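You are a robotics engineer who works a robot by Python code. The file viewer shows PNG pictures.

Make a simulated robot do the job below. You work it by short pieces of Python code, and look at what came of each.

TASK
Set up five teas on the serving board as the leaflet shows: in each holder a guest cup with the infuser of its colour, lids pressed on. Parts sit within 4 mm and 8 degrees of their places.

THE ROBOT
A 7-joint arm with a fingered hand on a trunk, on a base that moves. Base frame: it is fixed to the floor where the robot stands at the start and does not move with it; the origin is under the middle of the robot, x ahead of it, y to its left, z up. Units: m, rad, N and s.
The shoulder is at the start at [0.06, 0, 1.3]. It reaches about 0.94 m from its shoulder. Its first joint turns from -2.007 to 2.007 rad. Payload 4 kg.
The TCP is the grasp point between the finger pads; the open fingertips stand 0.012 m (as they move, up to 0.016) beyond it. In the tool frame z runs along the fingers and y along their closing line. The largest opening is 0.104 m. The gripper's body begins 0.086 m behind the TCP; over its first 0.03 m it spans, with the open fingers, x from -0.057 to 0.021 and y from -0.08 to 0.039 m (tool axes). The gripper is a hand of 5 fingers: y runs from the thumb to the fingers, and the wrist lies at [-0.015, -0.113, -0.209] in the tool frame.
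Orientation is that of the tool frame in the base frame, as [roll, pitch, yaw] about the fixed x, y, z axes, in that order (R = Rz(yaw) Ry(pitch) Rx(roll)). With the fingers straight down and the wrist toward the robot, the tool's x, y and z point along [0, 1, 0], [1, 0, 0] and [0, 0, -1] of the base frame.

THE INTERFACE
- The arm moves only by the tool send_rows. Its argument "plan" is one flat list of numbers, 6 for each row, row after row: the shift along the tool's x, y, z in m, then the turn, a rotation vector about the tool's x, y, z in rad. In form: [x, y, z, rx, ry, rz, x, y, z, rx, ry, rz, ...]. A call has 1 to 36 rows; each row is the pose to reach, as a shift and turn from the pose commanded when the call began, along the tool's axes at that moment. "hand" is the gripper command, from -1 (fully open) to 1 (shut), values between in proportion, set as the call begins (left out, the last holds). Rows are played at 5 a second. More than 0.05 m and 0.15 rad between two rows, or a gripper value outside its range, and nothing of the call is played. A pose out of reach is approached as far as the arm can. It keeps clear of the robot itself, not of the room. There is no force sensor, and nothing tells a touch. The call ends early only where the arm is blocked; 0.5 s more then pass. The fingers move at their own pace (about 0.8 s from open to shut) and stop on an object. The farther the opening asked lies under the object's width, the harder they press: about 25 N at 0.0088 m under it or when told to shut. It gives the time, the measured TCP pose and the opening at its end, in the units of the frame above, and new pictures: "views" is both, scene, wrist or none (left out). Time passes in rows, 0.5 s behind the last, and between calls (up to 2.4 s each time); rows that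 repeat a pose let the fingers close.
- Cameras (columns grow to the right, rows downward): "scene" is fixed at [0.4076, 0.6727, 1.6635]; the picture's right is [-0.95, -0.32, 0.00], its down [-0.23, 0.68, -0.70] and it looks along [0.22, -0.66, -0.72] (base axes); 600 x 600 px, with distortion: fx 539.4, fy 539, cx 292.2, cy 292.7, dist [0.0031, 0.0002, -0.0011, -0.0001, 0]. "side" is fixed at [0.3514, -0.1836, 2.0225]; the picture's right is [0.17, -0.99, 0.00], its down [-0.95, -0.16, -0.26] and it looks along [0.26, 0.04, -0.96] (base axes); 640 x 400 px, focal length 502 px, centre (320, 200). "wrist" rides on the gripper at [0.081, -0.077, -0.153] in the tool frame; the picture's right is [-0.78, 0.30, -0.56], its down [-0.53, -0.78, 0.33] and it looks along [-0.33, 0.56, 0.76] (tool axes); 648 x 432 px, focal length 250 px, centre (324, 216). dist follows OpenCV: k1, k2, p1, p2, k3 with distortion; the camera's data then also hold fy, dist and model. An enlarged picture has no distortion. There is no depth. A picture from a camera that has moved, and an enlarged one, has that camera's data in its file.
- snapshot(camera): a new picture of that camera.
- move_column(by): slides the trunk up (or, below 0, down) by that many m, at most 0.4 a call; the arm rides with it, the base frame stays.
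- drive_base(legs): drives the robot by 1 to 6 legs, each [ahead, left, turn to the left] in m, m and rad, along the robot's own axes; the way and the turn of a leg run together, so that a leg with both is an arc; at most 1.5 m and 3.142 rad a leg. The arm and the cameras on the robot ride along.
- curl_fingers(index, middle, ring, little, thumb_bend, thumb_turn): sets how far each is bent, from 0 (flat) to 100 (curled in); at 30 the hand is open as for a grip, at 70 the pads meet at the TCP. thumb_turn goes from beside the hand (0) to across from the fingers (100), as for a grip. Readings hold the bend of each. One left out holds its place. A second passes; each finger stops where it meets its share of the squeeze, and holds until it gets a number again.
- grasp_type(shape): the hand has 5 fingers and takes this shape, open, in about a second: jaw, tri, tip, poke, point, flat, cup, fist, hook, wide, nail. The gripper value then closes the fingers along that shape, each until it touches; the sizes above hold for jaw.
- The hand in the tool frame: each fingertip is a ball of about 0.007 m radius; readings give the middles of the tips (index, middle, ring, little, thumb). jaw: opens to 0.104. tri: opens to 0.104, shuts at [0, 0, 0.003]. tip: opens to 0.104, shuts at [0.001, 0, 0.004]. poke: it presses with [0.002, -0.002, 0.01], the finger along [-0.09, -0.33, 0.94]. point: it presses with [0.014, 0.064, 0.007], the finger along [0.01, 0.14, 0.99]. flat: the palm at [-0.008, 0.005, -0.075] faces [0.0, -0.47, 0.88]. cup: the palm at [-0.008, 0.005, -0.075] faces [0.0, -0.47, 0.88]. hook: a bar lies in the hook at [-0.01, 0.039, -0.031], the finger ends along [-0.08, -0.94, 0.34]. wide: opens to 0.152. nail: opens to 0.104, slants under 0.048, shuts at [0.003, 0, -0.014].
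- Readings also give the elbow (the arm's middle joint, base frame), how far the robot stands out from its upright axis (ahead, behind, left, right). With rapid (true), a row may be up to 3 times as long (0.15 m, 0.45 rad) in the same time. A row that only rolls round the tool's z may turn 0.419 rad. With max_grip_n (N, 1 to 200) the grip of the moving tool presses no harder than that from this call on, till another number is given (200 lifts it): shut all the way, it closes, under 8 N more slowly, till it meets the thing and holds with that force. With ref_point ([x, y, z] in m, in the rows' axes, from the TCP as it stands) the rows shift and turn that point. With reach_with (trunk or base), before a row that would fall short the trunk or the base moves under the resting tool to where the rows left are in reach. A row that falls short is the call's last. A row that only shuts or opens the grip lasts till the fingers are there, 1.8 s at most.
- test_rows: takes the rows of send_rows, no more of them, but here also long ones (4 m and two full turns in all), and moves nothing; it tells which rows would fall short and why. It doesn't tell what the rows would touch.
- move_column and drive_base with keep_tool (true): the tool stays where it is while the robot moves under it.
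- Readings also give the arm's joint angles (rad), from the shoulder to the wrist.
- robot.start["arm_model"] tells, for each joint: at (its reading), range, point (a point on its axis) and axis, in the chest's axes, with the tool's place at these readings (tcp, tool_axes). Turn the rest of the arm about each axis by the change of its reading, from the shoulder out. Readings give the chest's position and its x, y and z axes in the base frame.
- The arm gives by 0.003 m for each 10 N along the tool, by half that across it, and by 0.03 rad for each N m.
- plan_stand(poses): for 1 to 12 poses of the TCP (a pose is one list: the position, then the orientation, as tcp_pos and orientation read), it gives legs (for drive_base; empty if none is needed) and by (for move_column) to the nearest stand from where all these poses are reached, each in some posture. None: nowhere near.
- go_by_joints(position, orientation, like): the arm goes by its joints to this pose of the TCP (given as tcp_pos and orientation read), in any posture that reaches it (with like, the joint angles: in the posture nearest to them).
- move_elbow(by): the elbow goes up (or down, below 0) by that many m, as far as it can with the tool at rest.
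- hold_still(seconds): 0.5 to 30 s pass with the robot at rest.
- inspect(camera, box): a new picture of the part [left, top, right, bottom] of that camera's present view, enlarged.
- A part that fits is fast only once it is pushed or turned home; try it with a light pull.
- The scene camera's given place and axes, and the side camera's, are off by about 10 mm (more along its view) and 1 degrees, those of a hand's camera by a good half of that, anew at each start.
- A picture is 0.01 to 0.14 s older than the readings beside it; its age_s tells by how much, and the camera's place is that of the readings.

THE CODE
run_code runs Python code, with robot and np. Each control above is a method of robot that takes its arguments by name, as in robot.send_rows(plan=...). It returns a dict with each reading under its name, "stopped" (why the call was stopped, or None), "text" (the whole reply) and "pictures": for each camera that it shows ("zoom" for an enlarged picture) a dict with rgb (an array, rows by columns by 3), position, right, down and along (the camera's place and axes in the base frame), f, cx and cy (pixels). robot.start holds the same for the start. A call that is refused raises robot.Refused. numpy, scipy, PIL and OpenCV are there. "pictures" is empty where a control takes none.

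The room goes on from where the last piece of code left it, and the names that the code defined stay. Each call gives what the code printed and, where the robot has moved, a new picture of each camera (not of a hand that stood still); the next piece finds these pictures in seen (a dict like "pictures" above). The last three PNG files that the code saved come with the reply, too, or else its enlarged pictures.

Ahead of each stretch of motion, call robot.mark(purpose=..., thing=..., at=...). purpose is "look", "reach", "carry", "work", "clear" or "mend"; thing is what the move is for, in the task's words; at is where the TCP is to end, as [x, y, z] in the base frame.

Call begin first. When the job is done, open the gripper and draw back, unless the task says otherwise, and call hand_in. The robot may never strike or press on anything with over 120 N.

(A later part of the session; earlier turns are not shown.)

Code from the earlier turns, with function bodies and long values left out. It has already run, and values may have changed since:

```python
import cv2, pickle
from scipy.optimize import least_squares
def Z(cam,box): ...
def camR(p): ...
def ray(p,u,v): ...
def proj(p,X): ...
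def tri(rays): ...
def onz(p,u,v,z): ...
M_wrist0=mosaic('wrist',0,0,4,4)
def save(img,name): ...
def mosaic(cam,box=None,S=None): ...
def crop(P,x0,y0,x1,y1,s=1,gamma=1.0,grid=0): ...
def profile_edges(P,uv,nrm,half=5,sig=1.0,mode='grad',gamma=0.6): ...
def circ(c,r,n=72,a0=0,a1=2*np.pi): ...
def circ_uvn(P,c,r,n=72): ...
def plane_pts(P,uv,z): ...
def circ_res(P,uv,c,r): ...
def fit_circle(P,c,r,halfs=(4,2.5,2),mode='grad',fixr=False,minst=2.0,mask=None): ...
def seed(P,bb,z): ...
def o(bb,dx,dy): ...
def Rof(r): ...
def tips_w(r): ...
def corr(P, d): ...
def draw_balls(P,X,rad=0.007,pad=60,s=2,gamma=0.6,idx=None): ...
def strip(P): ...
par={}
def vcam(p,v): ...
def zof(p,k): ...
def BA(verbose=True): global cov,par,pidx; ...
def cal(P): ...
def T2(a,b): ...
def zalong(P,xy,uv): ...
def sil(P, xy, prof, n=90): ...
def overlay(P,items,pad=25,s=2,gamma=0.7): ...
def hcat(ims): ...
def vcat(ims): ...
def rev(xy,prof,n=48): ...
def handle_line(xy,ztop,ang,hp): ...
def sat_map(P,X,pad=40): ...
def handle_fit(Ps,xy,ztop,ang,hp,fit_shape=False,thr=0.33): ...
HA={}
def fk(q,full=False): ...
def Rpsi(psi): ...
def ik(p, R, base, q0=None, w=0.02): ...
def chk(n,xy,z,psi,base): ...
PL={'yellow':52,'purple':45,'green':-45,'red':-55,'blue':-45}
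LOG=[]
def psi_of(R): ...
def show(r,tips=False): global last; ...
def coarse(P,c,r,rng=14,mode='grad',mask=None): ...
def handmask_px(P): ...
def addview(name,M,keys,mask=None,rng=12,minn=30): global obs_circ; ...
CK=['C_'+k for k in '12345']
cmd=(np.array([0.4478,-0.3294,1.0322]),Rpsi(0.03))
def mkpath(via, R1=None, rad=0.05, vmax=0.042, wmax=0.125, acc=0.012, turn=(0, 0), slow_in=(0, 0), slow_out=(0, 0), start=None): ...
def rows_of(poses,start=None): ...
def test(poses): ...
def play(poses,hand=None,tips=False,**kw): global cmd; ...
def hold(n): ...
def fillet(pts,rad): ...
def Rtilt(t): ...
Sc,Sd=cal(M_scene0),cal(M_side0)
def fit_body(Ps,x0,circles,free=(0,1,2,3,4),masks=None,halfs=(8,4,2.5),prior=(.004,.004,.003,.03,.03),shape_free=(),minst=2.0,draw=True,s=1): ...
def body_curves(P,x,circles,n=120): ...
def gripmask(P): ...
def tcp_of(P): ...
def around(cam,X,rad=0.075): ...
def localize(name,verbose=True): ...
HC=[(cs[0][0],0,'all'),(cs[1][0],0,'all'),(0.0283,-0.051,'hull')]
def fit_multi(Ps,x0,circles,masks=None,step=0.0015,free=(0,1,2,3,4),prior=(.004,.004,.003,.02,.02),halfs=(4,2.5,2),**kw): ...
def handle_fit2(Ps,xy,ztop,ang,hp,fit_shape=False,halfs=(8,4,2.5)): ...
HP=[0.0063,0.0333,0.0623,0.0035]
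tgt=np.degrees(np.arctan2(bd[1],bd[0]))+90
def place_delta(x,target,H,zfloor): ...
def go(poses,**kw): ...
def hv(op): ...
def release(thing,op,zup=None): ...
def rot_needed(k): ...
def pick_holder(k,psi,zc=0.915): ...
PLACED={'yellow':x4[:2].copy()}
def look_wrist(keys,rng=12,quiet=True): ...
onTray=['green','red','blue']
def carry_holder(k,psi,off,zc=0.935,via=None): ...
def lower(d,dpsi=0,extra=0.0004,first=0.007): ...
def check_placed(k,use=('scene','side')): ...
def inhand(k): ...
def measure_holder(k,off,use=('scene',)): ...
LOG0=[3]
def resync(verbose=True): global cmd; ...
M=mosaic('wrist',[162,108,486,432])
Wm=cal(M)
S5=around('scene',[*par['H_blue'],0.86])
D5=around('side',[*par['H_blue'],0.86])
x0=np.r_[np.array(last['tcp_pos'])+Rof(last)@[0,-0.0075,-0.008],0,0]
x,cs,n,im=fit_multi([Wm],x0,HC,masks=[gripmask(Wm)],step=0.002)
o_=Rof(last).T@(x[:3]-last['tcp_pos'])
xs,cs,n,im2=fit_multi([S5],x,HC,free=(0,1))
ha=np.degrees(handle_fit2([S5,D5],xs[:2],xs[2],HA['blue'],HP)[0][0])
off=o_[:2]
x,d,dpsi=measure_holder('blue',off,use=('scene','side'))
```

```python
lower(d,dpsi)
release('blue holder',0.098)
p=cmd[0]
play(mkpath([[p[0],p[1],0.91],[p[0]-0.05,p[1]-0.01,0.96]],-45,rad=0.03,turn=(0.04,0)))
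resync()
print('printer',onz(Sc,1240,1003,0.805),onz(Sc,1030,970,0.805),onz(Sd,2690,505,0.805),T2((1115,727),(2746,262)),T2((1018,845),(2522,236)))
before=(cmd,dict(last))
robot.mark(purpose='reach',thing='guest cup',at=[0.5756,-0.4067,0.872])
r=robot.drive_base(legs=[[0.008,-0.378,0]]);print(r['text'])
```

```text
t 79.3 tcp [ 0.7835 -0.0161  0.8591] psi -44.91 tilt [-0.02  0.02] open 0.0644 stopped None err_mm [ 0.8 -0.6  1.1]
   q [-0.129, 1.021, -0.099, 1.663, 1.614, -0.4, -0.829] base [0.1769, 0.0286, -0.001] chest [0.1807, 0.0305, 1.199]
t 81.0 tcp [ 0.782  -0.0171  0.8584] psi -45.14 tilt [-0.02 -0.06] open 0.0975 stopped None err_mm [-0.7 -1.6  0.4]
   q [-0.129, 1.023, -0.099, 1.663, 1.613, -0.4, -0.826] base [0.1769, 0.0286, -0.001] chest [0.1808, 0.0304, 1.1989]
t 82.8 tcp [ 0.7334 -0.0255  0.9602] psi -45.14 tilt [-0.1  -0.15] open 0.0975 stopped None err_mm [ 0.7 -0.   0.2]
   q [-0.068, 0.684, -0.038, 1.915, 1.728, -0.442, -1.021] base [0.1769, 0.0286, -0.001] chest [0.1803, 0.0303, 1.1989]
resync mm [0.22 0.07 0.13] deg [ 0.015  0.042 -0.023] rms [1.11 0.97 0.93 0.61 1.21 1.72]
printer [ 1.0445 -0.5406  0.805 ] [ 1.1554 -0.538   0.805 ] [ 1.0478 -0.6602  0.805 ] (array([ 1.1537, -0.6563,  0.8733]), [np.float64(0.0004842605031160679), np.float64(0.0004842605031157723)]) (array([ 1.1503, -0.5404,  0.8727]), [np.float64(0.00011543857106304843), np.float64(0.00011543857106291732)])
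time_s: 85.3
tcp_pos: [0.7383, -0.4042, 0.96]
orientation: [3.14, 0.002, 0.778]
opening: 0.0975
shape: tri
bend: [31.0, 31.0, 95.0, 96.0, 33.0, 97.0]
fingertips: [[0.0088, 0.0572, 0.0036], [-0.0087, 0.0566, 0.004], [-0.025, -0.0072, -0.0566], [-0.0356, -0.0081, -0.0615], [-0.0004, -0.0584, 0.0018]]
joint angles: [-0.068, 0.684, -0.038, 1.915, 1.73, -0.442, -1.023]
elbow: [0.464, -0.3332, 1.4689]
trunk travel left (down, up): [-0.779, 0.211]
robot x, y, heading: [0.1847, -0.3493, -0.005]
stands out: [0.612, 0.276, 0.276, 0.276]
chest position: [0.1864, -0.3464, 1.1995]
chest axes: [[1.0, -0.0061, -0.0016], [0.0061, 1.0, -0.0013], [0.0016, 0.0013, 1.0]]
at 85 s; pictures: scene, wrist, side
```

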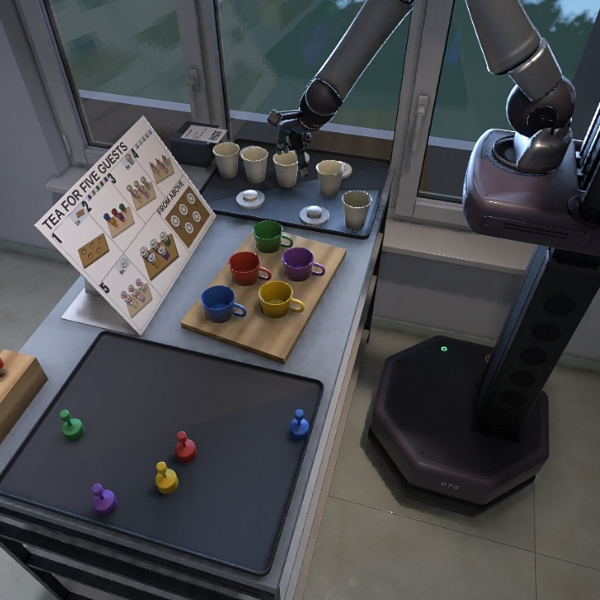

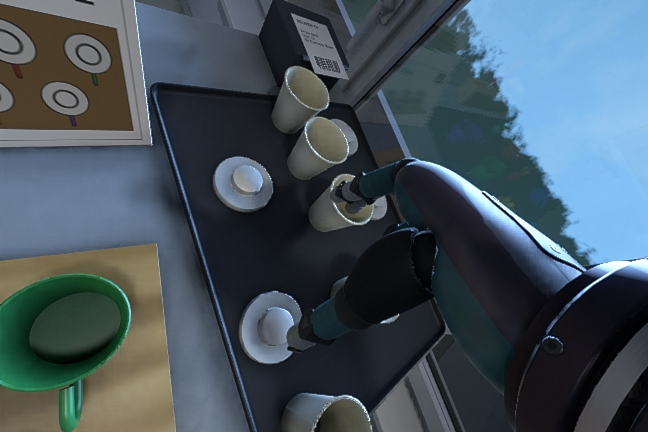

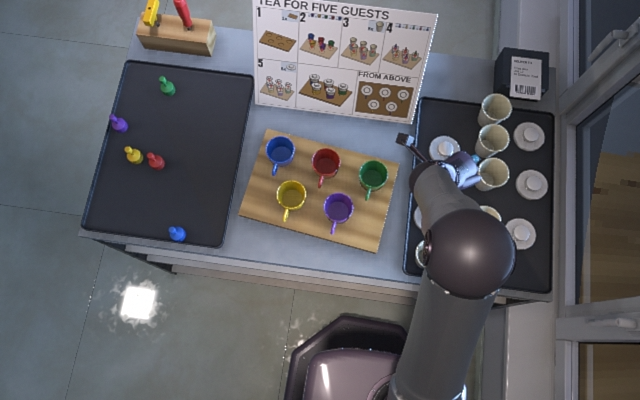

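```python
cmd=(np.array(r['tcp_pos'])+[-0.0003,0,0],Rpsi(psi_of(Rof(r))+0.05));LOG0[0]=len(LOG);show(r)
ims=[check_placed(k) for k in PL]
for c in PLACED: par['Q_'+c]=PLACED[c].copy()
name,W,vis=look_wrist(CK+['Q_green'],quiet=False)
# inner floor of a holder
Sd1=around('side',[*par['P_yellow'],0.87]);Sc1=around('scene',[*par['P_yellow'],0.87])
def inner_floor(Ps,top,rin,r0,dz0):
    rim=[proj(P,circ(top,rin,90)).astype(np.float32) for P in Ps]
    masks=[(lambda uv,h=h:np.array([cv2.pointPolygonTest(h,(float(a),float(b)),True)>5 for a,b in uv])) for h in rim]
    return fit_body(Ps,[*top,0,0],[(r0,dz0,'all')],free=(),shape_free=((0,0),(0,1)),masks=masks,halfs=(8,4,2.5),minst=0.8,s=2)
x,cs,n,im=inner_floor([Sd1,Sc1],[*PLACED['yellow'],0.8669],0.0331,0.0265,-0.048);print(cs,n)
x,cs,n,im2=inner_floor([Sd,cal(M_wrist0)][:1],[*par['C_4'],0.8826],0.034,0.0235,-0.075);print(cs,n)
save(hcat(im+im2),'a.png');save(vcat([hcat(ims[:3]),hcat(ims[3:])]),'b.png')
```

```text
t 85.3 tcp [ 0.7383 -0.4042  0.96  ] psi -45.42 tilt [-0.02 -0.15] open 0.0975 stopped None err_mm [0.3 0.  0. ]
   q [-0.068, 0.684, -0.038, 1.915, 1.73, -0.442, -1.023] base [0.1847, -0.3493, -0.005] chest [0.1864, -0.3464, 1.1995]
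yellow placed [ 0.6698 -0.0595  0.8671  0.      0.    ] (452, 465) off_mm [-1.3946 -0.9797] handle [172.6039]
purple placed [ 0.657  -0.1772  0.8668  0.      0.    ] (423, 445) off_mm [-0.1904  0.2382] handle [173.8106]
green placed [ 0.7533 -0.2495  0.8668  0.      0.    ] (375, 408) off_mm [ 1.0615 -0.481 ] handle [172.5613]
red placed [ 0.7664 -0.1294  0.8669  0.      0.    ] (391, 417) off_mm [0.1566 0.6006] handle [173.5119]
blue placed [ 0.78   -0.0122  0.867   0.      0.    ] (435, 447) off_mm [-0.1634 -1.1642] handle [172.8159]
wrist8 C_1 d_mm [ 0.3 -1.2] r 0.0373 70 0.43 
wrist8 C_2 d_mm [ 0.4 -0.8] r 0.0372 65 0.41 
wrist8 C_3 d_mm [ 0.1 -0.5] r 0.0369 35 0.14 
wrist8 C_5 d_mm [0.1 0.2] r 0.0373 25 0.2 REJ
wrist8 Q_green d_mm [ 0.5 -0.1] r 0.0354 25 0.24 REJ

localize wrist8 shift_mm [-0.1  0.   0.5] turn [-0.0011 -0.0021 -0.0018] n 3
[[0.02677240565382594, -0.048087312293423036, 'all']] (88, 93)
[[0.023803642274018703, -0.07465497800845268, 'all']] (50, 50)
at 85 s; pictures: a.png, b.png
```

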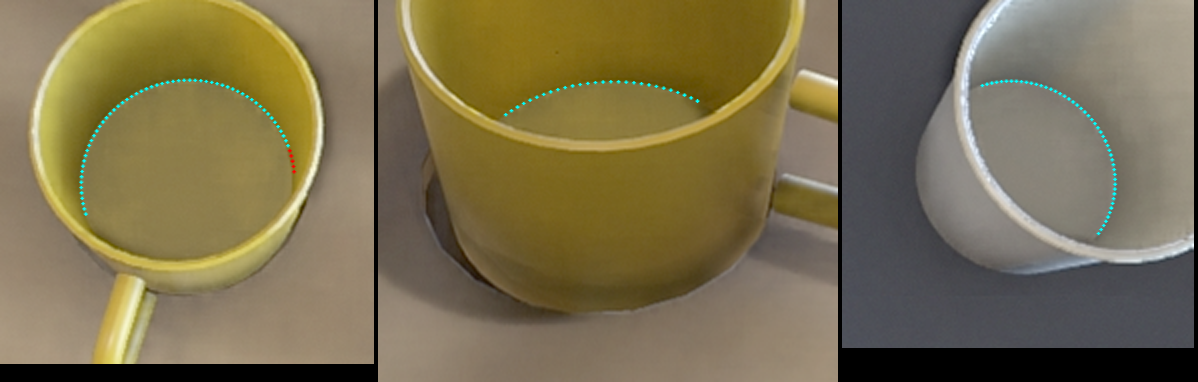

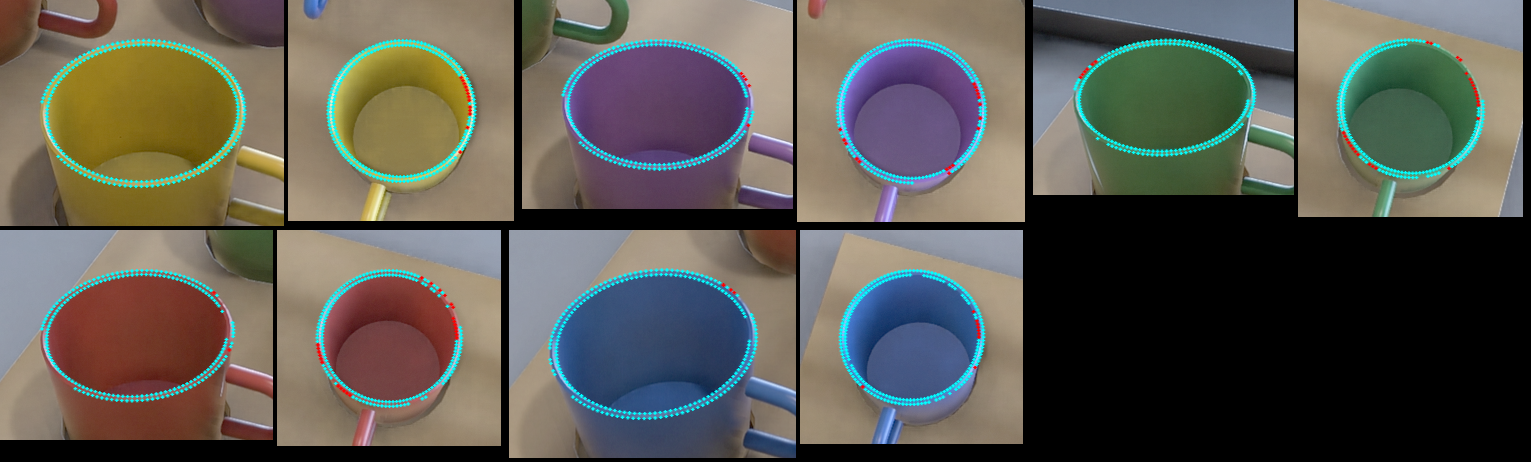

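```python
def body_curves(P,x,circles,n=120):
    R=Rtilt(x[3:5]);out=[]
    for c in circles:
        X=x[:3]+circ([0,0,c[1]],c[0],n)@R.T
        if len(c)>4:
            T=np.roll(X,-1,0)-np.roll(X,1,0);N=np.cross(X-P['position'],T);N/=np.linalg.norm(N,axis=1)[:,None]
            if np.sum(N*(X-X.mean(0)))<0: N=-N
            X=X+c[4]*N
        uv=proj(P,X)
        t=np.roll(uv,-1,0)-np.roll(uv,1,0);t/=np.linalg.norm(t,axis=1)[:,None];nr=np.c_[t[:,1],-t[:,0]]
        if np.sum(nr*(uv-uv.mean(0)))<0: nr=-nr
        out.append((uv,nr))
    return out
def pick_cup(k,psi,zc=0.945,op=0.088):
    xy=par['C_'+k];p=cmd[0]
    robot.mark(purpose='reach',thing='guest cup',at=[*map(float,xy),0.874])
    via=([[p[0],p[1],zc]] if p[2]<zc-0.005 else [])+[[*xy,zc],[*xy,0.874]]
    rad=([(0.03,0.05)] if p[2]<zc-0.005 else [])+[(0.05,0.035)]
    pp=mkpath(via,psi,rad=rad,turn=(0.03,0.035),slow_out=(0.025,0.014))
    go(pp,**({} if abs(last['opening']-op)<0.005 else dict(hand=hv(op))));return play(hold(1),hand=hv(0.058),max_grip_n=6,tips=True)
pick_cup('5',-45,op=0.09)
M=mosaic('wrist',[162,108,486,432]);Wm=cal(M)
save(crop(M,250,250,1000,1050,gamma=.6),'a.png')
S5=around('scene',[*par['C_5'],0.86]);save(crop(S5,0,0,576,576,gamma=.6),'b.png')
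```

```text
t 87.8 tcp [ 0.5771 -0.4053  0.874 ] psi -44.79 tilt [ 0.07 -0.15] open 0.0925 stopped None err_mm [1.3 1.4 0. ]
   q [-0.005, 0.838, 0.044, 2.363, 0.787, -0.712, 0.03] base [0.1848, -0.3495, -0.007] chest [0.1872, -0.3461, 1.1999]
t 89.2 tcp [ 0.5771 -0.4054  0.8741] psi -44.79 tilt [ 0.07 -0.15] open 0.0617 stopped None err_mm [1.3 1.3 0.1]
   q [-0.005, 0.836, 0.044, 2.363, 0.787, -0.712, 0.03] base [0.1848, -0.3495, -0.007] chest [0.1871, -0.3461, 1.1999]
   bend [47.0, 47.0, 98.0, 100.0, 46.0, 99.0] tips [[0.0088, 0.0372, 0.0044], [-0.0087, 0.0367, 0.0042], [-0.0253, -0.007, -0.0605], [-0.0367, -0.0066, -0.0657], [0.0, -0.0389, 0.0036]]
at 89 s; pictures: scene, wrist, side, a.png, b.png
```

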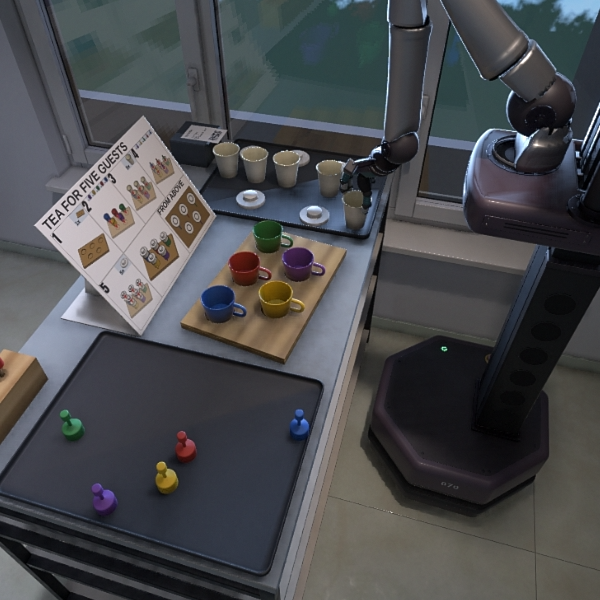

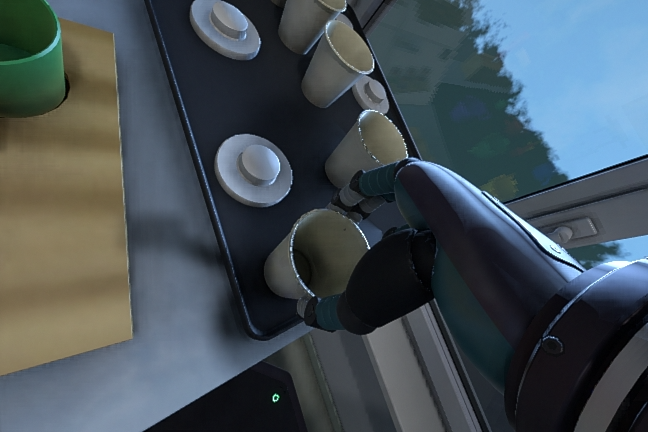

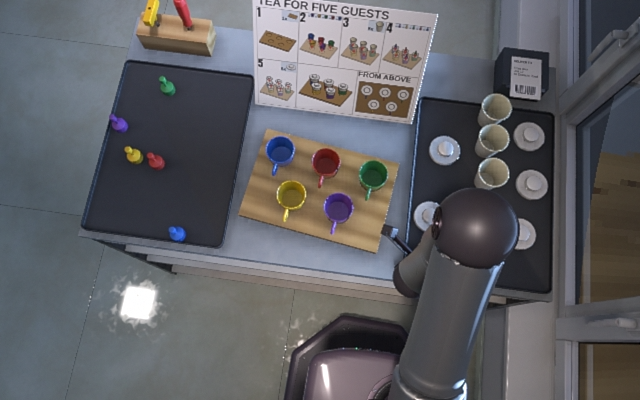

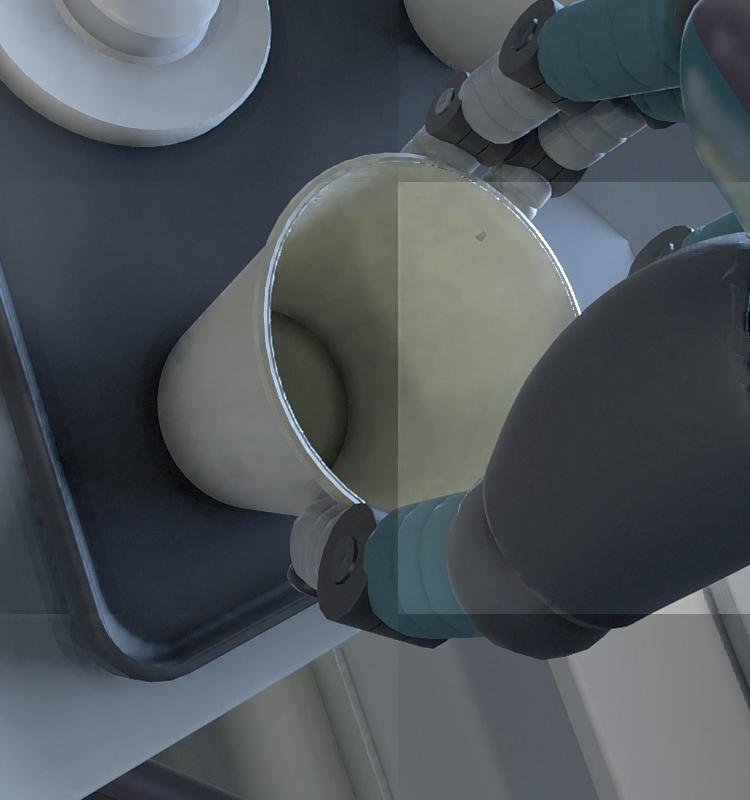

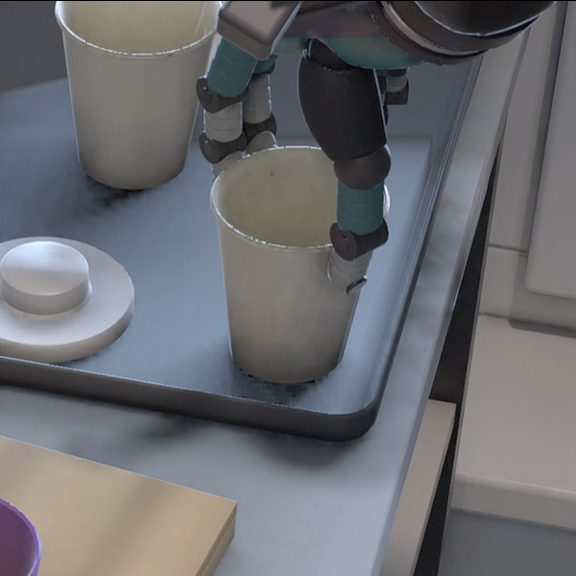

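```python
CC=[(0.0355,0,'hull','grad',0.0015),(0.0355,0,'all','grad',-0.0015),(0.0243,-0.0777,'hull')]
W8=localize('wrist8',False)
x,cs,n,im=fit_body([W8,Sc,Sd],[*par['C_2'],0.8826,0,0],CC,free=(0,1,2),shape_free=((0,0),(0,4),(1,0),(2,1)),halfs=(3,2));print(x,cs,n)
x0=np.r_[np.array(last['tcp_pos'])+Rof(last)@[0,0,-0.0085],0,0]
x,cs,n,im2=fit_multi([Wm],x0,CC,masks=[gripmask(Wm)]);o_=Rof(last).T@(x[:3]-last['tcp_pos']);print(x,n,o_)
save(hcat(im+im2),'b.png')
def carry_cup(k,psi,off,zc=0.965):
    q=PLACED[k]-(Rpsi(psi)@np.r_[off,0])[:2];p=cmd[0]
    robot.mark(purpose='carry',thing='guest cup into the '+k+' holder',at=[*map(float,q),0.888])
    pp=mkpath([[p[0],p[1],zc],[*q,zc],[*q,0.943]],psi,rad=[(0.04,0.04),(0.04,0.018)],turn=(0.06,0.02),vmax=0.04)
    go(pp,tips=True)
CUP={}
def measure_cup(k,off,use=('scene',)):
    keys=['Q_'+c for c in PLACED if c not in CUP and c!=k]+['C_'+c for c in cupsLeft]+['U_'+c for c in CUP]
    name,W,vis=look_wrist(keys,quiet=False)
    x0=np.r_[np.array(last['tcp_pos'])+Rof(last)@np.r_[off,-0.0085],0,0]
    xw,cs,n,im=fit_multi([W],x0,CC,masks=[gripmask(W)]);print('wrist',xw,n)
    Ps=[W]+[around(c,[*PLACED[k],0.925]) for c in use]
    x,cs,n,im=fit_multi(Ps,xw,CC,masks=[gripmask(W)]+[None]*len(use),step=0.001);print('all',x,n)
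    aim=0.5*(PLACED[k]+par['P_'+k])
    d=place_delta(x,aim,0.0777,0.8189);print('delta_mm',d*1000)
    save(hcat(im),'a.png')
    return x,d
cupsLeft=['1','2','3','4'];off=o_[:2]
par['z_U']=np.array([0.8966]);par['r_U']=np.array([0.037])
carry_cup('yellow',-45,off)
x,d=measure_cup('yellow',off)
```

```text
[ 0.8869 -0.5284  0.8836  0.      0.    ] [[0.03737644464928139, 0, 'hull', 'grad', -0.0007571961156127023], [0.03592756364869101, 0, 'all', 'grad', -0.0015], [0.0243, -0.07890677610055631, 'hull']] (497, 583)
[ 0.5772 -0.4067  0.8835 -0.0016  0.0168] (97, 108) [-0.0009  0.001  -0.0094]
t 92.8 tcp [ 0.6681 -0.0574  0.9428] psi -44.85 tilt [-0.06  0.06] open 0.0595 stopped None err_mm [-1.6  0.7 -0.2]
   q [-0.621, 0.892, 0.29, 1.595, 2.065, -1.045, -0.805] base [0.1848, -0.3495, -0.007] chest [0.1865, -0.3451, 1.1997]
   bend [47.0, 48.0, 97.0, 98.0, 47.0, 99.0] tips [[0.0088, 0.0372, 0.0044], [-0.0087, 0.0366, 0.0039], [-0.0243, -0.006, -0.0583], [-0.0356, -0.0081, -0.0644], [0.0009, -0.0378, 0.0026]]
wrist9 Q_purple d_mm [-12.7   3.1] r 0.0498 6 0.44 REJ
wrist9 Q_green d_mm [ 2.  -0.9] r 0.0346 21 0.28 REJ
wrist9 Q_red d_mm [ 1.7 -0.6] r 0.0349 39 0.3 
wrist9 Q_blue d_mm [ 1.8 -0.3] r 0.035 52 0.37 
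wrist9 C_1 d_mm [ 2.5 -1.5] r 0.0374 65 0.59 
wrist9 C_2 d_mm [ 2.  -0.4] r 0.0379 56 0.39 
wrist9 C_3 d_mm [ 1.7 -0.8] r 0.0378 61 0.47 
wrist9 C_4 d_mm [-0.2 -1.2] r 0.0389 19 0.27 REJ

localize wrist9 shift_mm [-2.1  0.6  0.8] turn [-0.0005 -0.0013  0.0001] n 5
wrist [ 0.6692 -0.0592  0.9518  0.0259  0.0038] (104, 117)
all [ 0.6686 -0.0581  0.9535  0.0176  0.0101] (224, 282)
delta_mm [  2.9207  -0.3242 -56.8667]
at 93 s; pictures: scene, wrist, side, b.png, a.png
```

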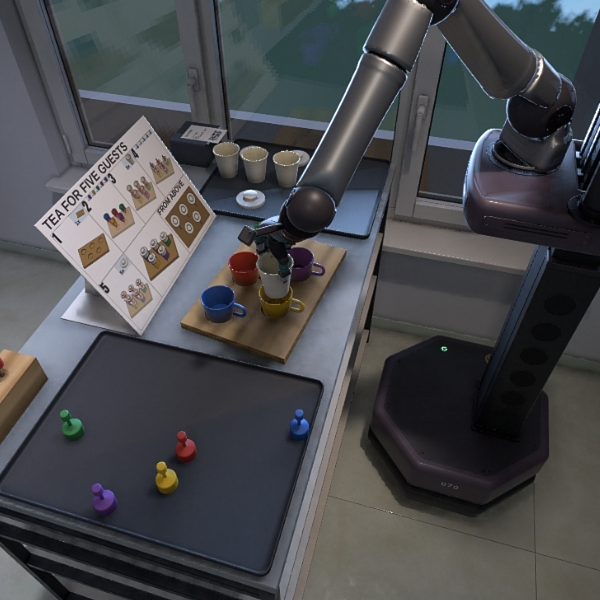

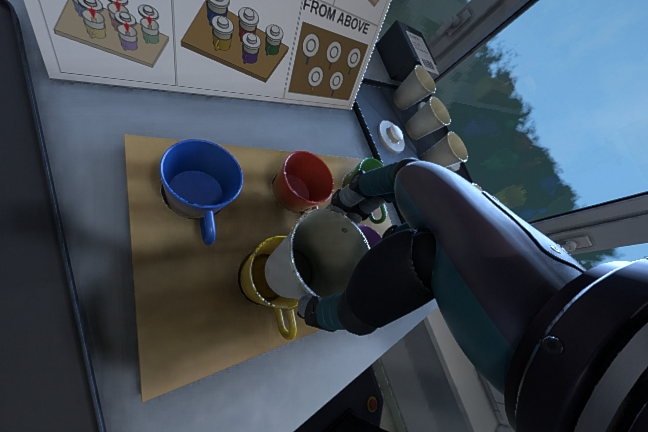

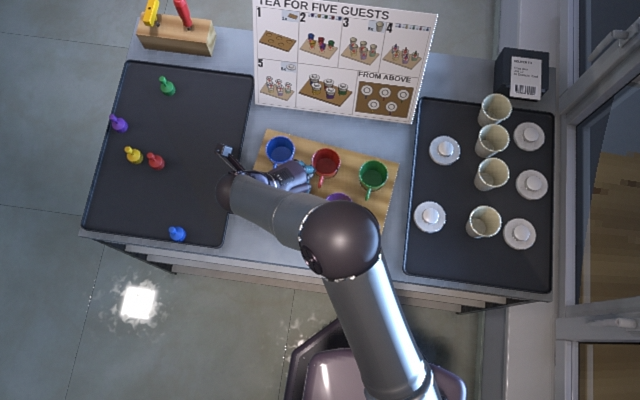

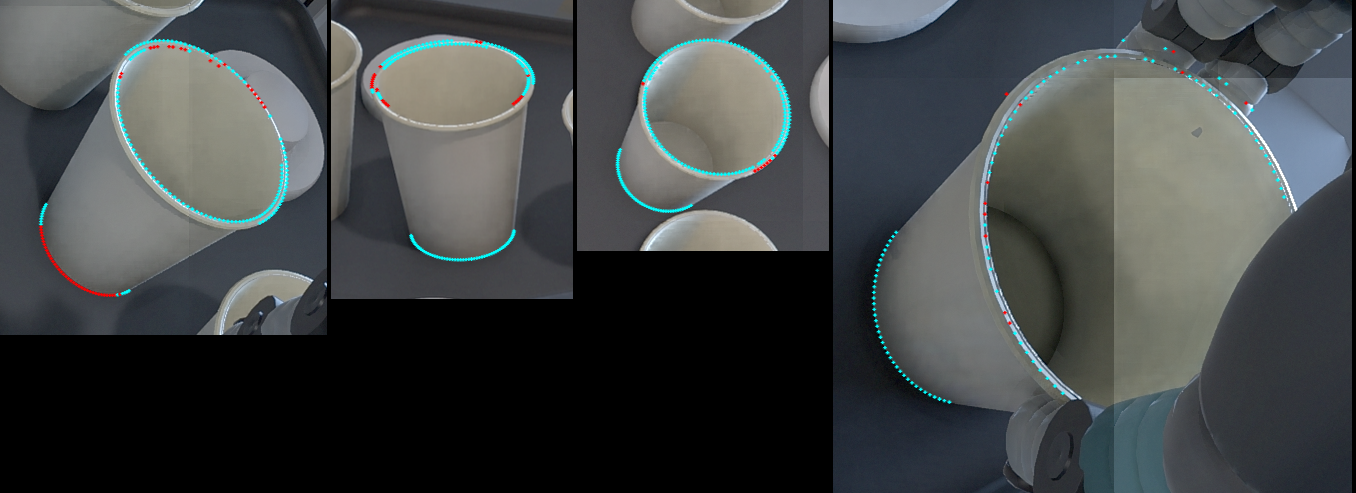

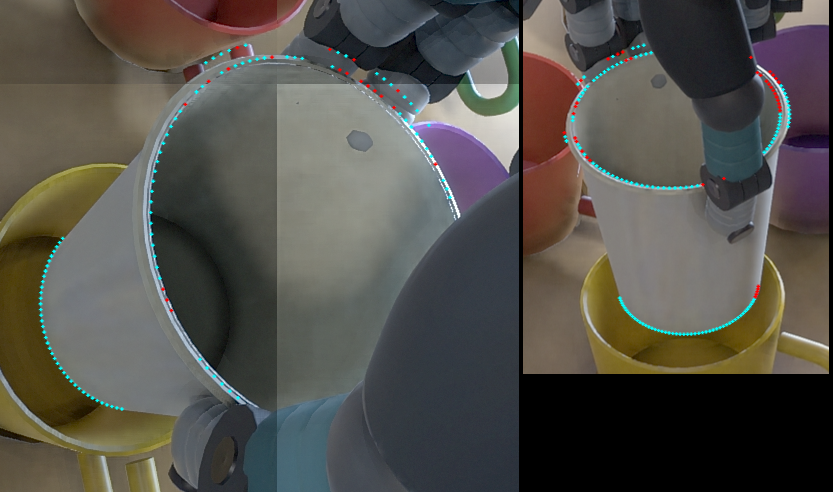

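```python
def body_curves(P,x,circles,n=120):
    R=Rtilt(x[3:5]);out=[]
    for c in circles:
        if c[2]=='side':   # cone from (c[0],c[1]) to c[4]=(r,dz)
            r1,z1=c[0],c[1];r2,z2=c[4];k=(r1-r2)/(z1-z2);e=R.T@(P['position']-x[:3]);rho=np.hypot(e[0],e[1]);a0=np.arctan2(e[1],e[0])
            da=np.arccos(np.clip((r1+k*(e[2]-z1))/rho,-1,1));U=[];N=[]
            for sg in (1,-1):
                a=a0+sg*da;z=np.linspace(z1,z2,20);r=r1+k*(z-z1)
                uv=proj(P,x[:3]+np.c_[r*np.cos(a),r*np.sin(a),z]@R.T);t=uv[-1]-uv[0];t/=np.linalg.norm(t)
                U.append(uv);N.append(np.tile([t[1],-t[0]],(20,1)))
            out.append((np.vstack(U),np.vstack(N)));continue
        uv=proj(P,x[:3]+circ([0,0,c[1]],c[0],n)@R.T)
        t=np.roll(uv,-1,0)-np.roll(uv,1,0);t/=np.linalg.norm(t,axis=1)[:,None];nr=np.c_[t[:,1],-t[:,0]]
        if np.sum(nr*(uv-uv.mean(0)))<0: nr=-nr
        out.append((uv,nr))
    return out
CC=[(0.037,0,'all'),(0.0243,-0.0777,'hull'),(0.0335,-0.012,'side','grad',(0.0246,-0.075))]
x,cs,n,im=fit_body([W8,Sc,Sd],[*par['C_2'],0.8826,0,0],CC,free=(0,1,2),shape_free=((2,0),),halfs=(3,2));print(x,cs,n)
CC[2]=tuple(cs[2])
W9=localize('wrist9');S9=around('scene',[*PLACED['yellow'],0.925])
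x,cs,n,im2=fit_multi([W9,S9],[0.6678,-0.058,0.9525,0.005,0.005],CC,masks=[gripmask(W9),None],step=0.001);print(x,n)
d=place_delta(x,0.5*(PLACED['yellow']+par['P_yellow']),0.0777,0.8189);print(d*1000)
save(hcat(im+im2),'a.png')
```

```text
[ 0.887  -0.5286  0.8826  0.      0.    ] [[0.037, 0, 'all'], [0.0243, -0.0777, 'hull'], [0.03350869787371133, -0.012, 'side', 'grad', (0.0246, -0.075)]] (502, 588)
localize wrist9 shift_mm [-2.1  0.6  0.8] turn [-0.0005 -0.0013  0.0001] n 5
[ 0.6686 -0.059   0.9531  0.0195  0.0006] (214, 245)
[  3.0131  -0.013  -56.5089]
at 93 s; pictures: a.png
```

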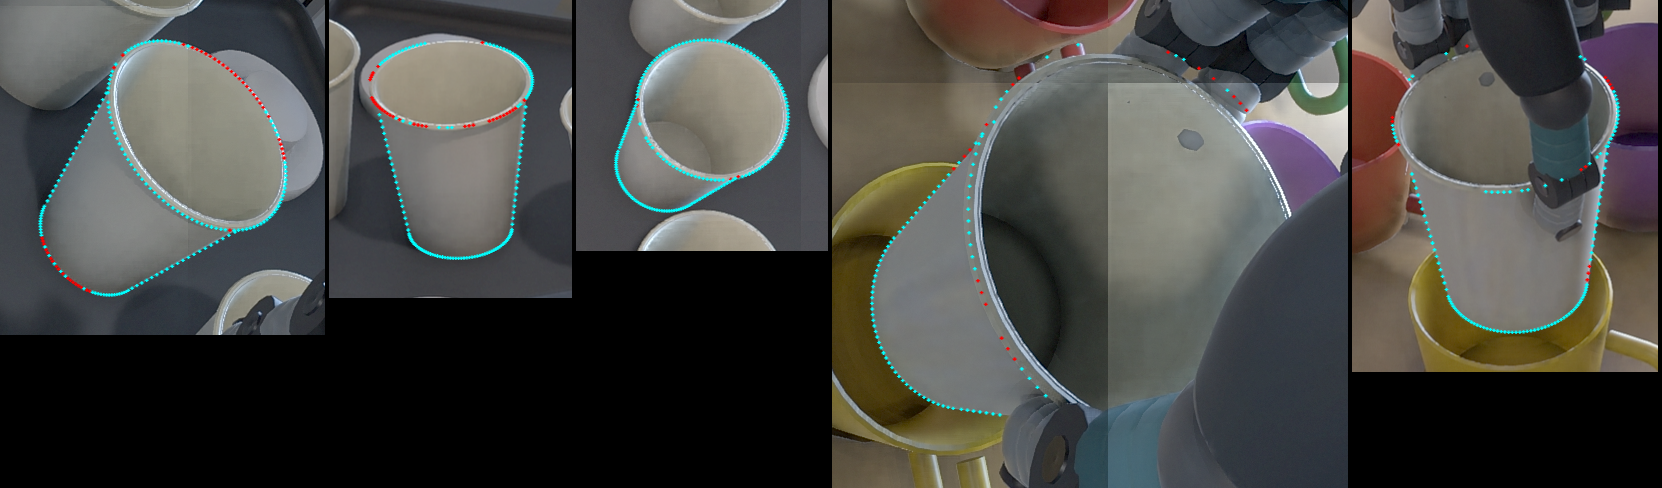

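```python
def lower_cup(d,extra=0.0002):
    p=cmd[0]
    return play(mkpath([p+[d[0],d[1],-0.02],p+d-[0,0,extra]],rad=0.01,vmax=0.018,acc=0.008,slow_out=(0.012,0.007)))
lower_cup(d)
release('guest cup',0.09)
resync()
M=mosaic('wrist',[162,108,486,432]);Wm=cal(M);S9=around('scene',[*PLACED['yellow'],0.89])
x,cs,n,im2=fit_multi([S9],[*PLACED['yellow'],0.8966,0,0],CC[:1],free=(0,1),step=0.001,s=2);print(x,n,(x[:2]-PLACED['yellow'])*1000)
x,cs,n,im=fit_multi([Wm],x,CC[:1],free=(0,1,2),masks=[gripmask(Wm)],step=0.001);print(x,n)
save(hcat(im+im2),'a.png')
```

```text
t 94.3 tcp [ 0.6723 -0.0575  0.8858] psi -44.85 tilt [-0.02  0.1 ] open 0.0595 stopped None err_mm [-0.4  0.7 -0.5]
   q [-0.637, 1.019, 0.26, 1.552, 2.0, -0.99, -0.724] base [0.1848, -0.3495, -0.007] chest [0.1866, -0.345, 1.1997]
t 95.5 tcp [ 0.6708 -0.0586  0.8865] psi -44.85 tilt [-0.11  0.1 ] open 0.0921 stopped None err_mm [-1.9 -0.4  0.2]
   q [-0.637, 1.021, 0.26, 1.553, 2.0, -0.99, -0.724] base [0.1848, -0.3495, -0.007] chest [0.1867, -0.345, 1.1997]
resync mm [-0.63  0.68 -0.14] deg [-0.023  0.01   0.167] rms [1.04 1.   0.26 1.04 0.55 0.76]
[ 0.6714 -0.0595  0.8966  0.      0.    ] (84, 87) [1.6063 0.0219]
[ 0.6715 -0.0606  0.8957  0.      0.    ] (63, 67)
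at 96 s; pictures: scene, wrist, side, a.png
```

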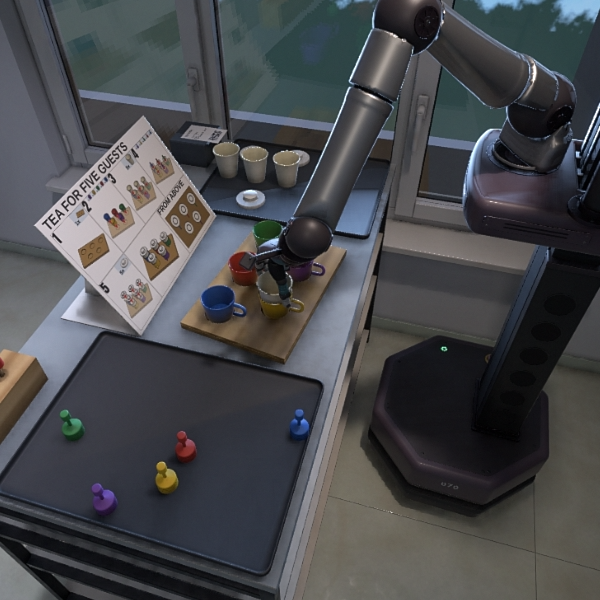

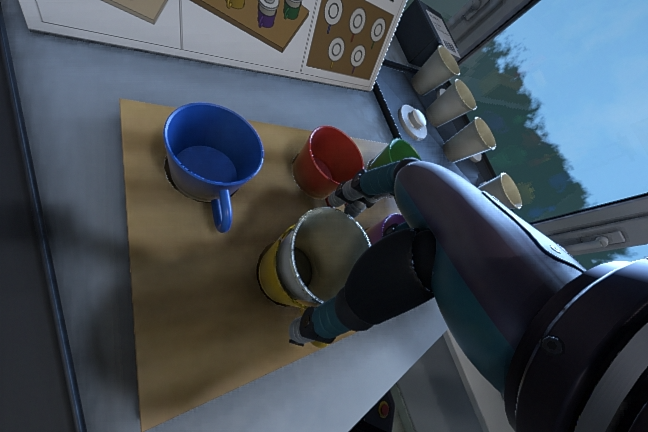

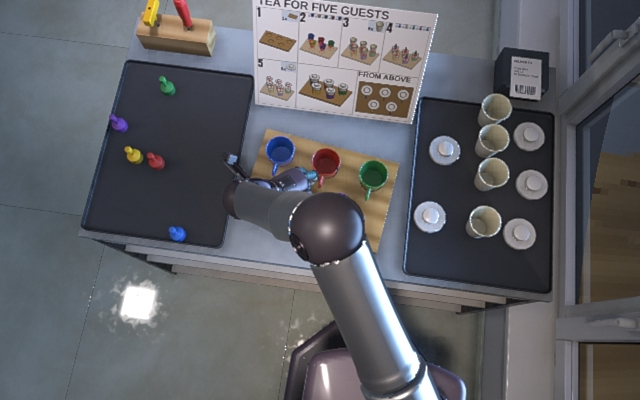

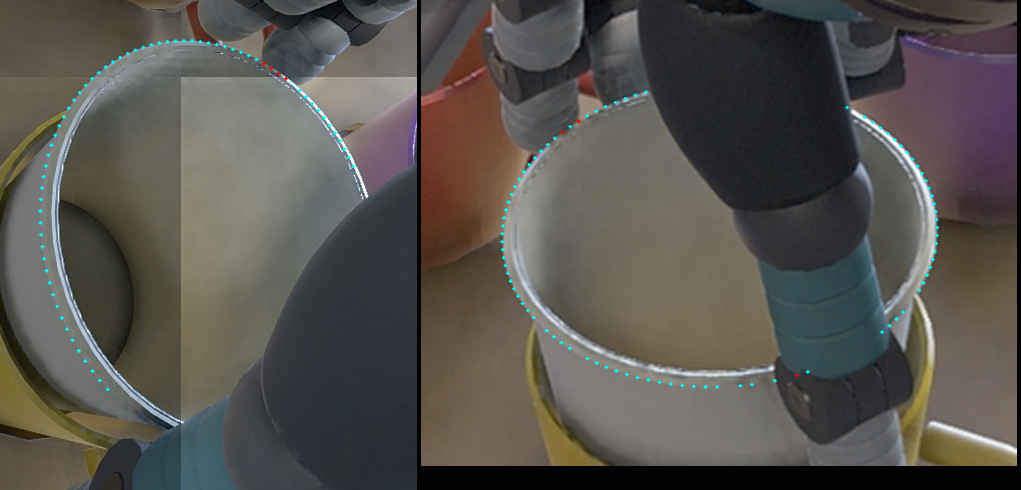

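```python
CUP['yellow']=np.array([0.6714,-0.0595]);par['U_yellow']=CUP['yellow'].copy()
def pick_cup(k,psi,zc=0.945,op=0.09):
    xy=par['C_'+k];p=cmd[0]
    robot.mark(purpose='reach',thing='guest cup',at=[*map(float,xy),0.874])
    pp=mkpath([[p[0],p[1],zc],[*xy,zc],[*xy,0.874]],psi,rad=[(0.03,0.05),(0.05,0.035)],turn=(0.03,0.035),slow_out=(0.025,0.014))
    go(pp);play(hold(1),hand=hv(0.059),max_grip_n=3.5,tips=True)
    cupsLeft.remove(k)
    M=mosaic('wrist',[162,108,486,432]);Wm=cal(M);t=np.array(last['fingertips']);yc=(t[0,1]+t[1,1])/4+t[4,1]/2
    x0=np.r_[np.array(last['tcp_pos'])+Rof(last)@[0,yc+0.001,-0.0085],0,0]
    x,cs,n,im2=fit_multi([Wm],x0,CC,masks=[gripmask(Wm)]);o_=Rof(last).T@(x[:3]-last['tcp_pos']);print(x,n,o_)
    save(im2[0],'b.png')
    assert 0.057<last['opening']<0.0665
    return o_[:2]
off=pick_cup('3',-55)
carry_cup('blue',-55,off)
x,d=measure_cup('blue',off)
```

```text
t 100.4 tcp [ 0.7975 -0.5345  0.874 ] psi -54.88 tilt [0.13 0.21] open 0.0921 stopped None err_mm [-0.1 -0.5  0. ]
   q [0.154, 1.023, -0.079, 1.56, 1.754, -0.372, -1.086] base [0.1848, -0.3495, -0.007] chest [0.1872, -0.3471, 1.1981]
t 101.8 tcp [ 0.7975 -0.5345  0.8739] psi -54.88 tilt [0.04 0.14] open 0.0641 stopped None err_mm [-0.1 -0.5 -0.1]
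   q [0.154, 1.023, -0.079, 1.56, 1.754, -0.372, -1.086] base [0.1848, -0.3495, -0.007] chest [0.1872, -0.3471, 1.1981]
   bend [45.0, 46.0, 98.0, 99.0, 45.0, 99.0] tips [[0.0089, 0.0385, 0.0038], [-0.0089, 0.0387, 0.0037], [-0.0251, -0.0066, -0.0599], [-0.0375, -0.0065, -0.0657], [0.0, -0.039, 0.0035]]
[ 0.7991 -0.5367  0.8806 -0.0082 -0.0134] (121, 135) [ 0.0001  0.0027 -0.0067]
t 107.0 tcp [ 0.7792 -0.0115  0.9407] psi -54.88 tilt [0.04 0.14] open 0.061 stopped None err_mm [ 0.8 -1.5 -2.3]
   q [-0.611, 1.18, 0.302, 0.967, 2.173, -1.3, -1.026] base [0.1848, -0.3495, -0.007] chest [0.1873, -0.345, 1.1979]
   bend [47.0, 47.0, 98.0, 99.0, 46.0, 99.0] tips [[0.0091, 0.0371, 0.0044], [-0.0092, 0.0368, 0.0039], [-0.0251, -0.0057, -0.0588], [-0.0368, -0.008, -0.0658], [0.0001, -0.0374, 0.0026]]
wrist10 Q_red d_mm [-2.7 -1.5] r 0.0359 6 0.23 REJ
wrist10 C_1 d_mm [ 1.  -2.6] r 0.0374 61 0.43 
wrist10 C_2 d_mm [ 0.6 -1.6] r 0.0377 62 0.53 
wrist10 C_4 d_mm [-2.5  0.3] r 0.0402 25 0.44 REJ
wrist10 U_yellow d_mm [-0.1 -0.9] r 0.0362 44 0.22 

localize wrist10 shift_mm [2.3 1.9 1.7] turn [-0.0056  0.0007  0.0001] n 3
wrist [ 0.7814 -0.0144  0.947   0.0152 -0.0142] (56, 73)
all [ 0.7829 -0.014   0.9464  0.0173 -0.0328] (177, 222)
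delta_mm [ -1.7139   0.4667 -49.8502]
at 107 s; pictures: scene, wrist, side, b.png, a.png
```

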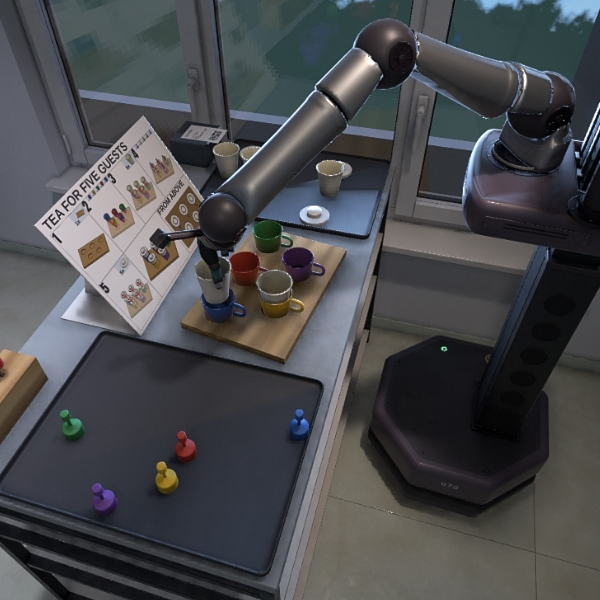

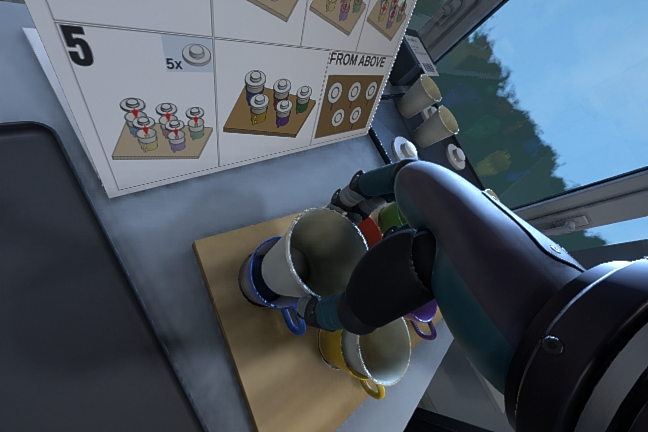

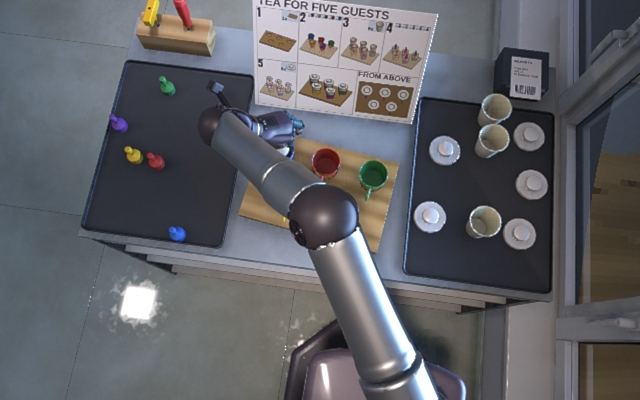

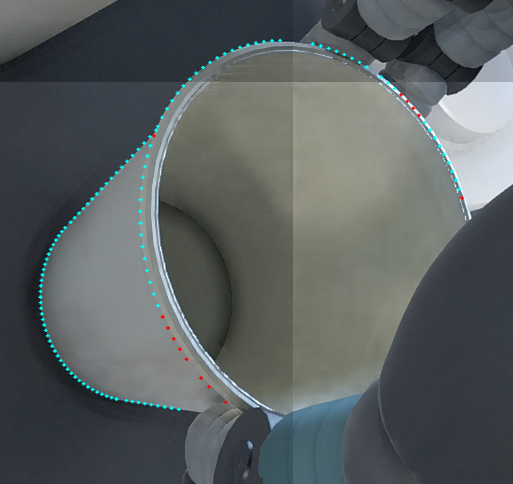

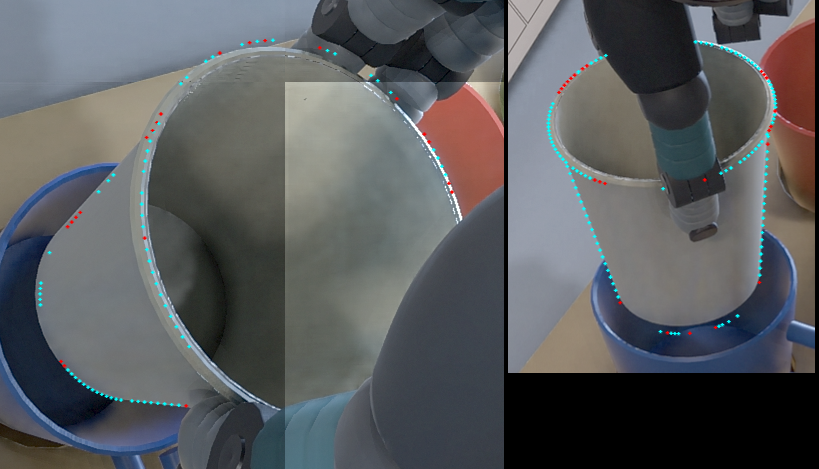

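```python
CB=[(0.036,0,'none'),(0.0243,-0.0777,'hull'),(0.0310,-0.030,'side','grad',(0.0246,-0.075))]
def hull_mask(P,x,circles,grow=10):
    al=np.vstack([proj(P,x[:3]+circ([0,0,c[1]],c[0],40)@Rtilt(x[3:5]).T) for c in circles]).astype(np.float32);h=cv2.convexHull(al)
    return lambda uv:np.array([cv2.pointPolygonTest(h,(float(a),float(b)),True)<-grow for a,b in uv])
def both(*ms): return lambda uv:np.logical_and.reduce([m(uv) for m in ms])
def localize2(M,bodies,mask,prior=(0.001,0.0015),verbose=True):
    # camera pose from known bodies: list of (x, circles)
    V=cal(M);d=np.zeros(6)
    for h in (10,5,2.5):
        C=corr(V,d);D=[]
        for x,cs in bodies:
            x=np.array(x,float)
            if (x[:3]-C['position'])@camR(C)[2]<0.07: continue
            cur=body_curves(C,x,cs);hull=cv2.convexHull(np.vstack([c[0] for c in cur]).astype(np.float32))
            for ci,((uv,nr),c) in enumerate(zip(cur,cs)):
                if c[2]=='none': continue
                keep=mask(uv)
                if c[2]=='hull': keep&=np.array([cv2.pointPolygonTest(hull,(float(a),float(b)),True)<0.05 for a,b in uv])
                e,st=profile_edges(C,uv,nr,h,mode=c[3] if len(c)>3 else 'grad');keep&=st>2
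                if keep.sum()>5: D.append((x,cs,ci,np.where(keep)[0],e[keep]))
        def f(d):
            C=corr(V,d);o_=[]
            for x,cs,ci,k,e in D:
                uv,nr=body_curves(C,x,[cs[ci]])[0];o_.append(np.sum((e-uv[k])*nr[k],1))
            return np.concatenate(o_+[2*d/np.array([prior[0]]*3+[prior[1]]*3)])
        s=least_squares(f,d,x_scale=1e-3,loss='cauchy',f_scale=max(1,h/4));d=s.x
    Q=corr(V,d)
    if verbose: print('localize2 shift_mm',np.round((Q['position']-V['position'])*1000,1),'turn',d[3:],'inl',int((np.abs(s.fun[:-6])<1.5).sum()),len(s.fun)-6)
    return Q
def fit_wide(Ps,x0,circles,masks,zs=(0,),step=0.002,prior=(.004,.004,.002,.02,.02),free=(0,1,2,3,4)):
    best=None
    for dz in zs:
        for d in [(0,0),(1,0),(-1,0),(0,1),(0,-1)]:
            y=np.array(x0,float);y[:2]+=np.array(d)*step;y[2]+=dz
            o_=fit_body(Ps,y,circles,free=free,masks=masks,halfs=(12,6,3,2),prior=prior)
            if best is None or o_[2][0]>best[2][0]: best=o_
    return best
def measure_cup(k,off=(0,0),use=('scene',)):
    M=mosaic('wrist');Wm=cal(M)
    x0=np.r_[np.array(last['tcp_pos'])+Rof(last)@np.r_[off,-0.0088],0,0]
    xw,cs,n,im=fit_wide([Wm],x0,CB,[gripmask(Wm)]);print('wrist raw',xw,n)
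    bodies=[([*PLACED[c],0.8669,0,0],HC[:2]) for c in PLACED if c not in CUP]
    W=localize2(M,bodies,both(gripmask(Wm),hull_mask(Wm,xw,CB[:2])))
    xw[:3]+=W['position']-Wm['position']
    Ps=[W]+[around(c,[*PLACED[k],0.925]) for c in use]
    x,cs,n,im=fit_wide(Ps,xw,CB,[gripmask(W)]+[None]*len(use),step=0.001);print('all',x,n)
    aim=0.5*(PLACED[k]+par['P_'+k])
    d=place_delta(x,aim,0.0777,0.8189);print('delta_mm',d*1000)
    save(hcat(im),'a.png')
    return x,d
x,d=measure_cup('blue',(0,0.001))
```

```text
wrist raw [ 0.7811 -0.0143  0.9463 -0.0066 -0.0198] (74, 75)
localize2 shift_mm [-0.5 -0.4 -0.4] turn [-0.0002  0.0001  0.0045] inl 158 167
all [ 0.7818 -0.0126  0.9506  0.0022 -0.0179] (134, 151)
delta_mm [ -1.534   -0.0052 -53.9922]
at 107 s; pictures: a.png
```

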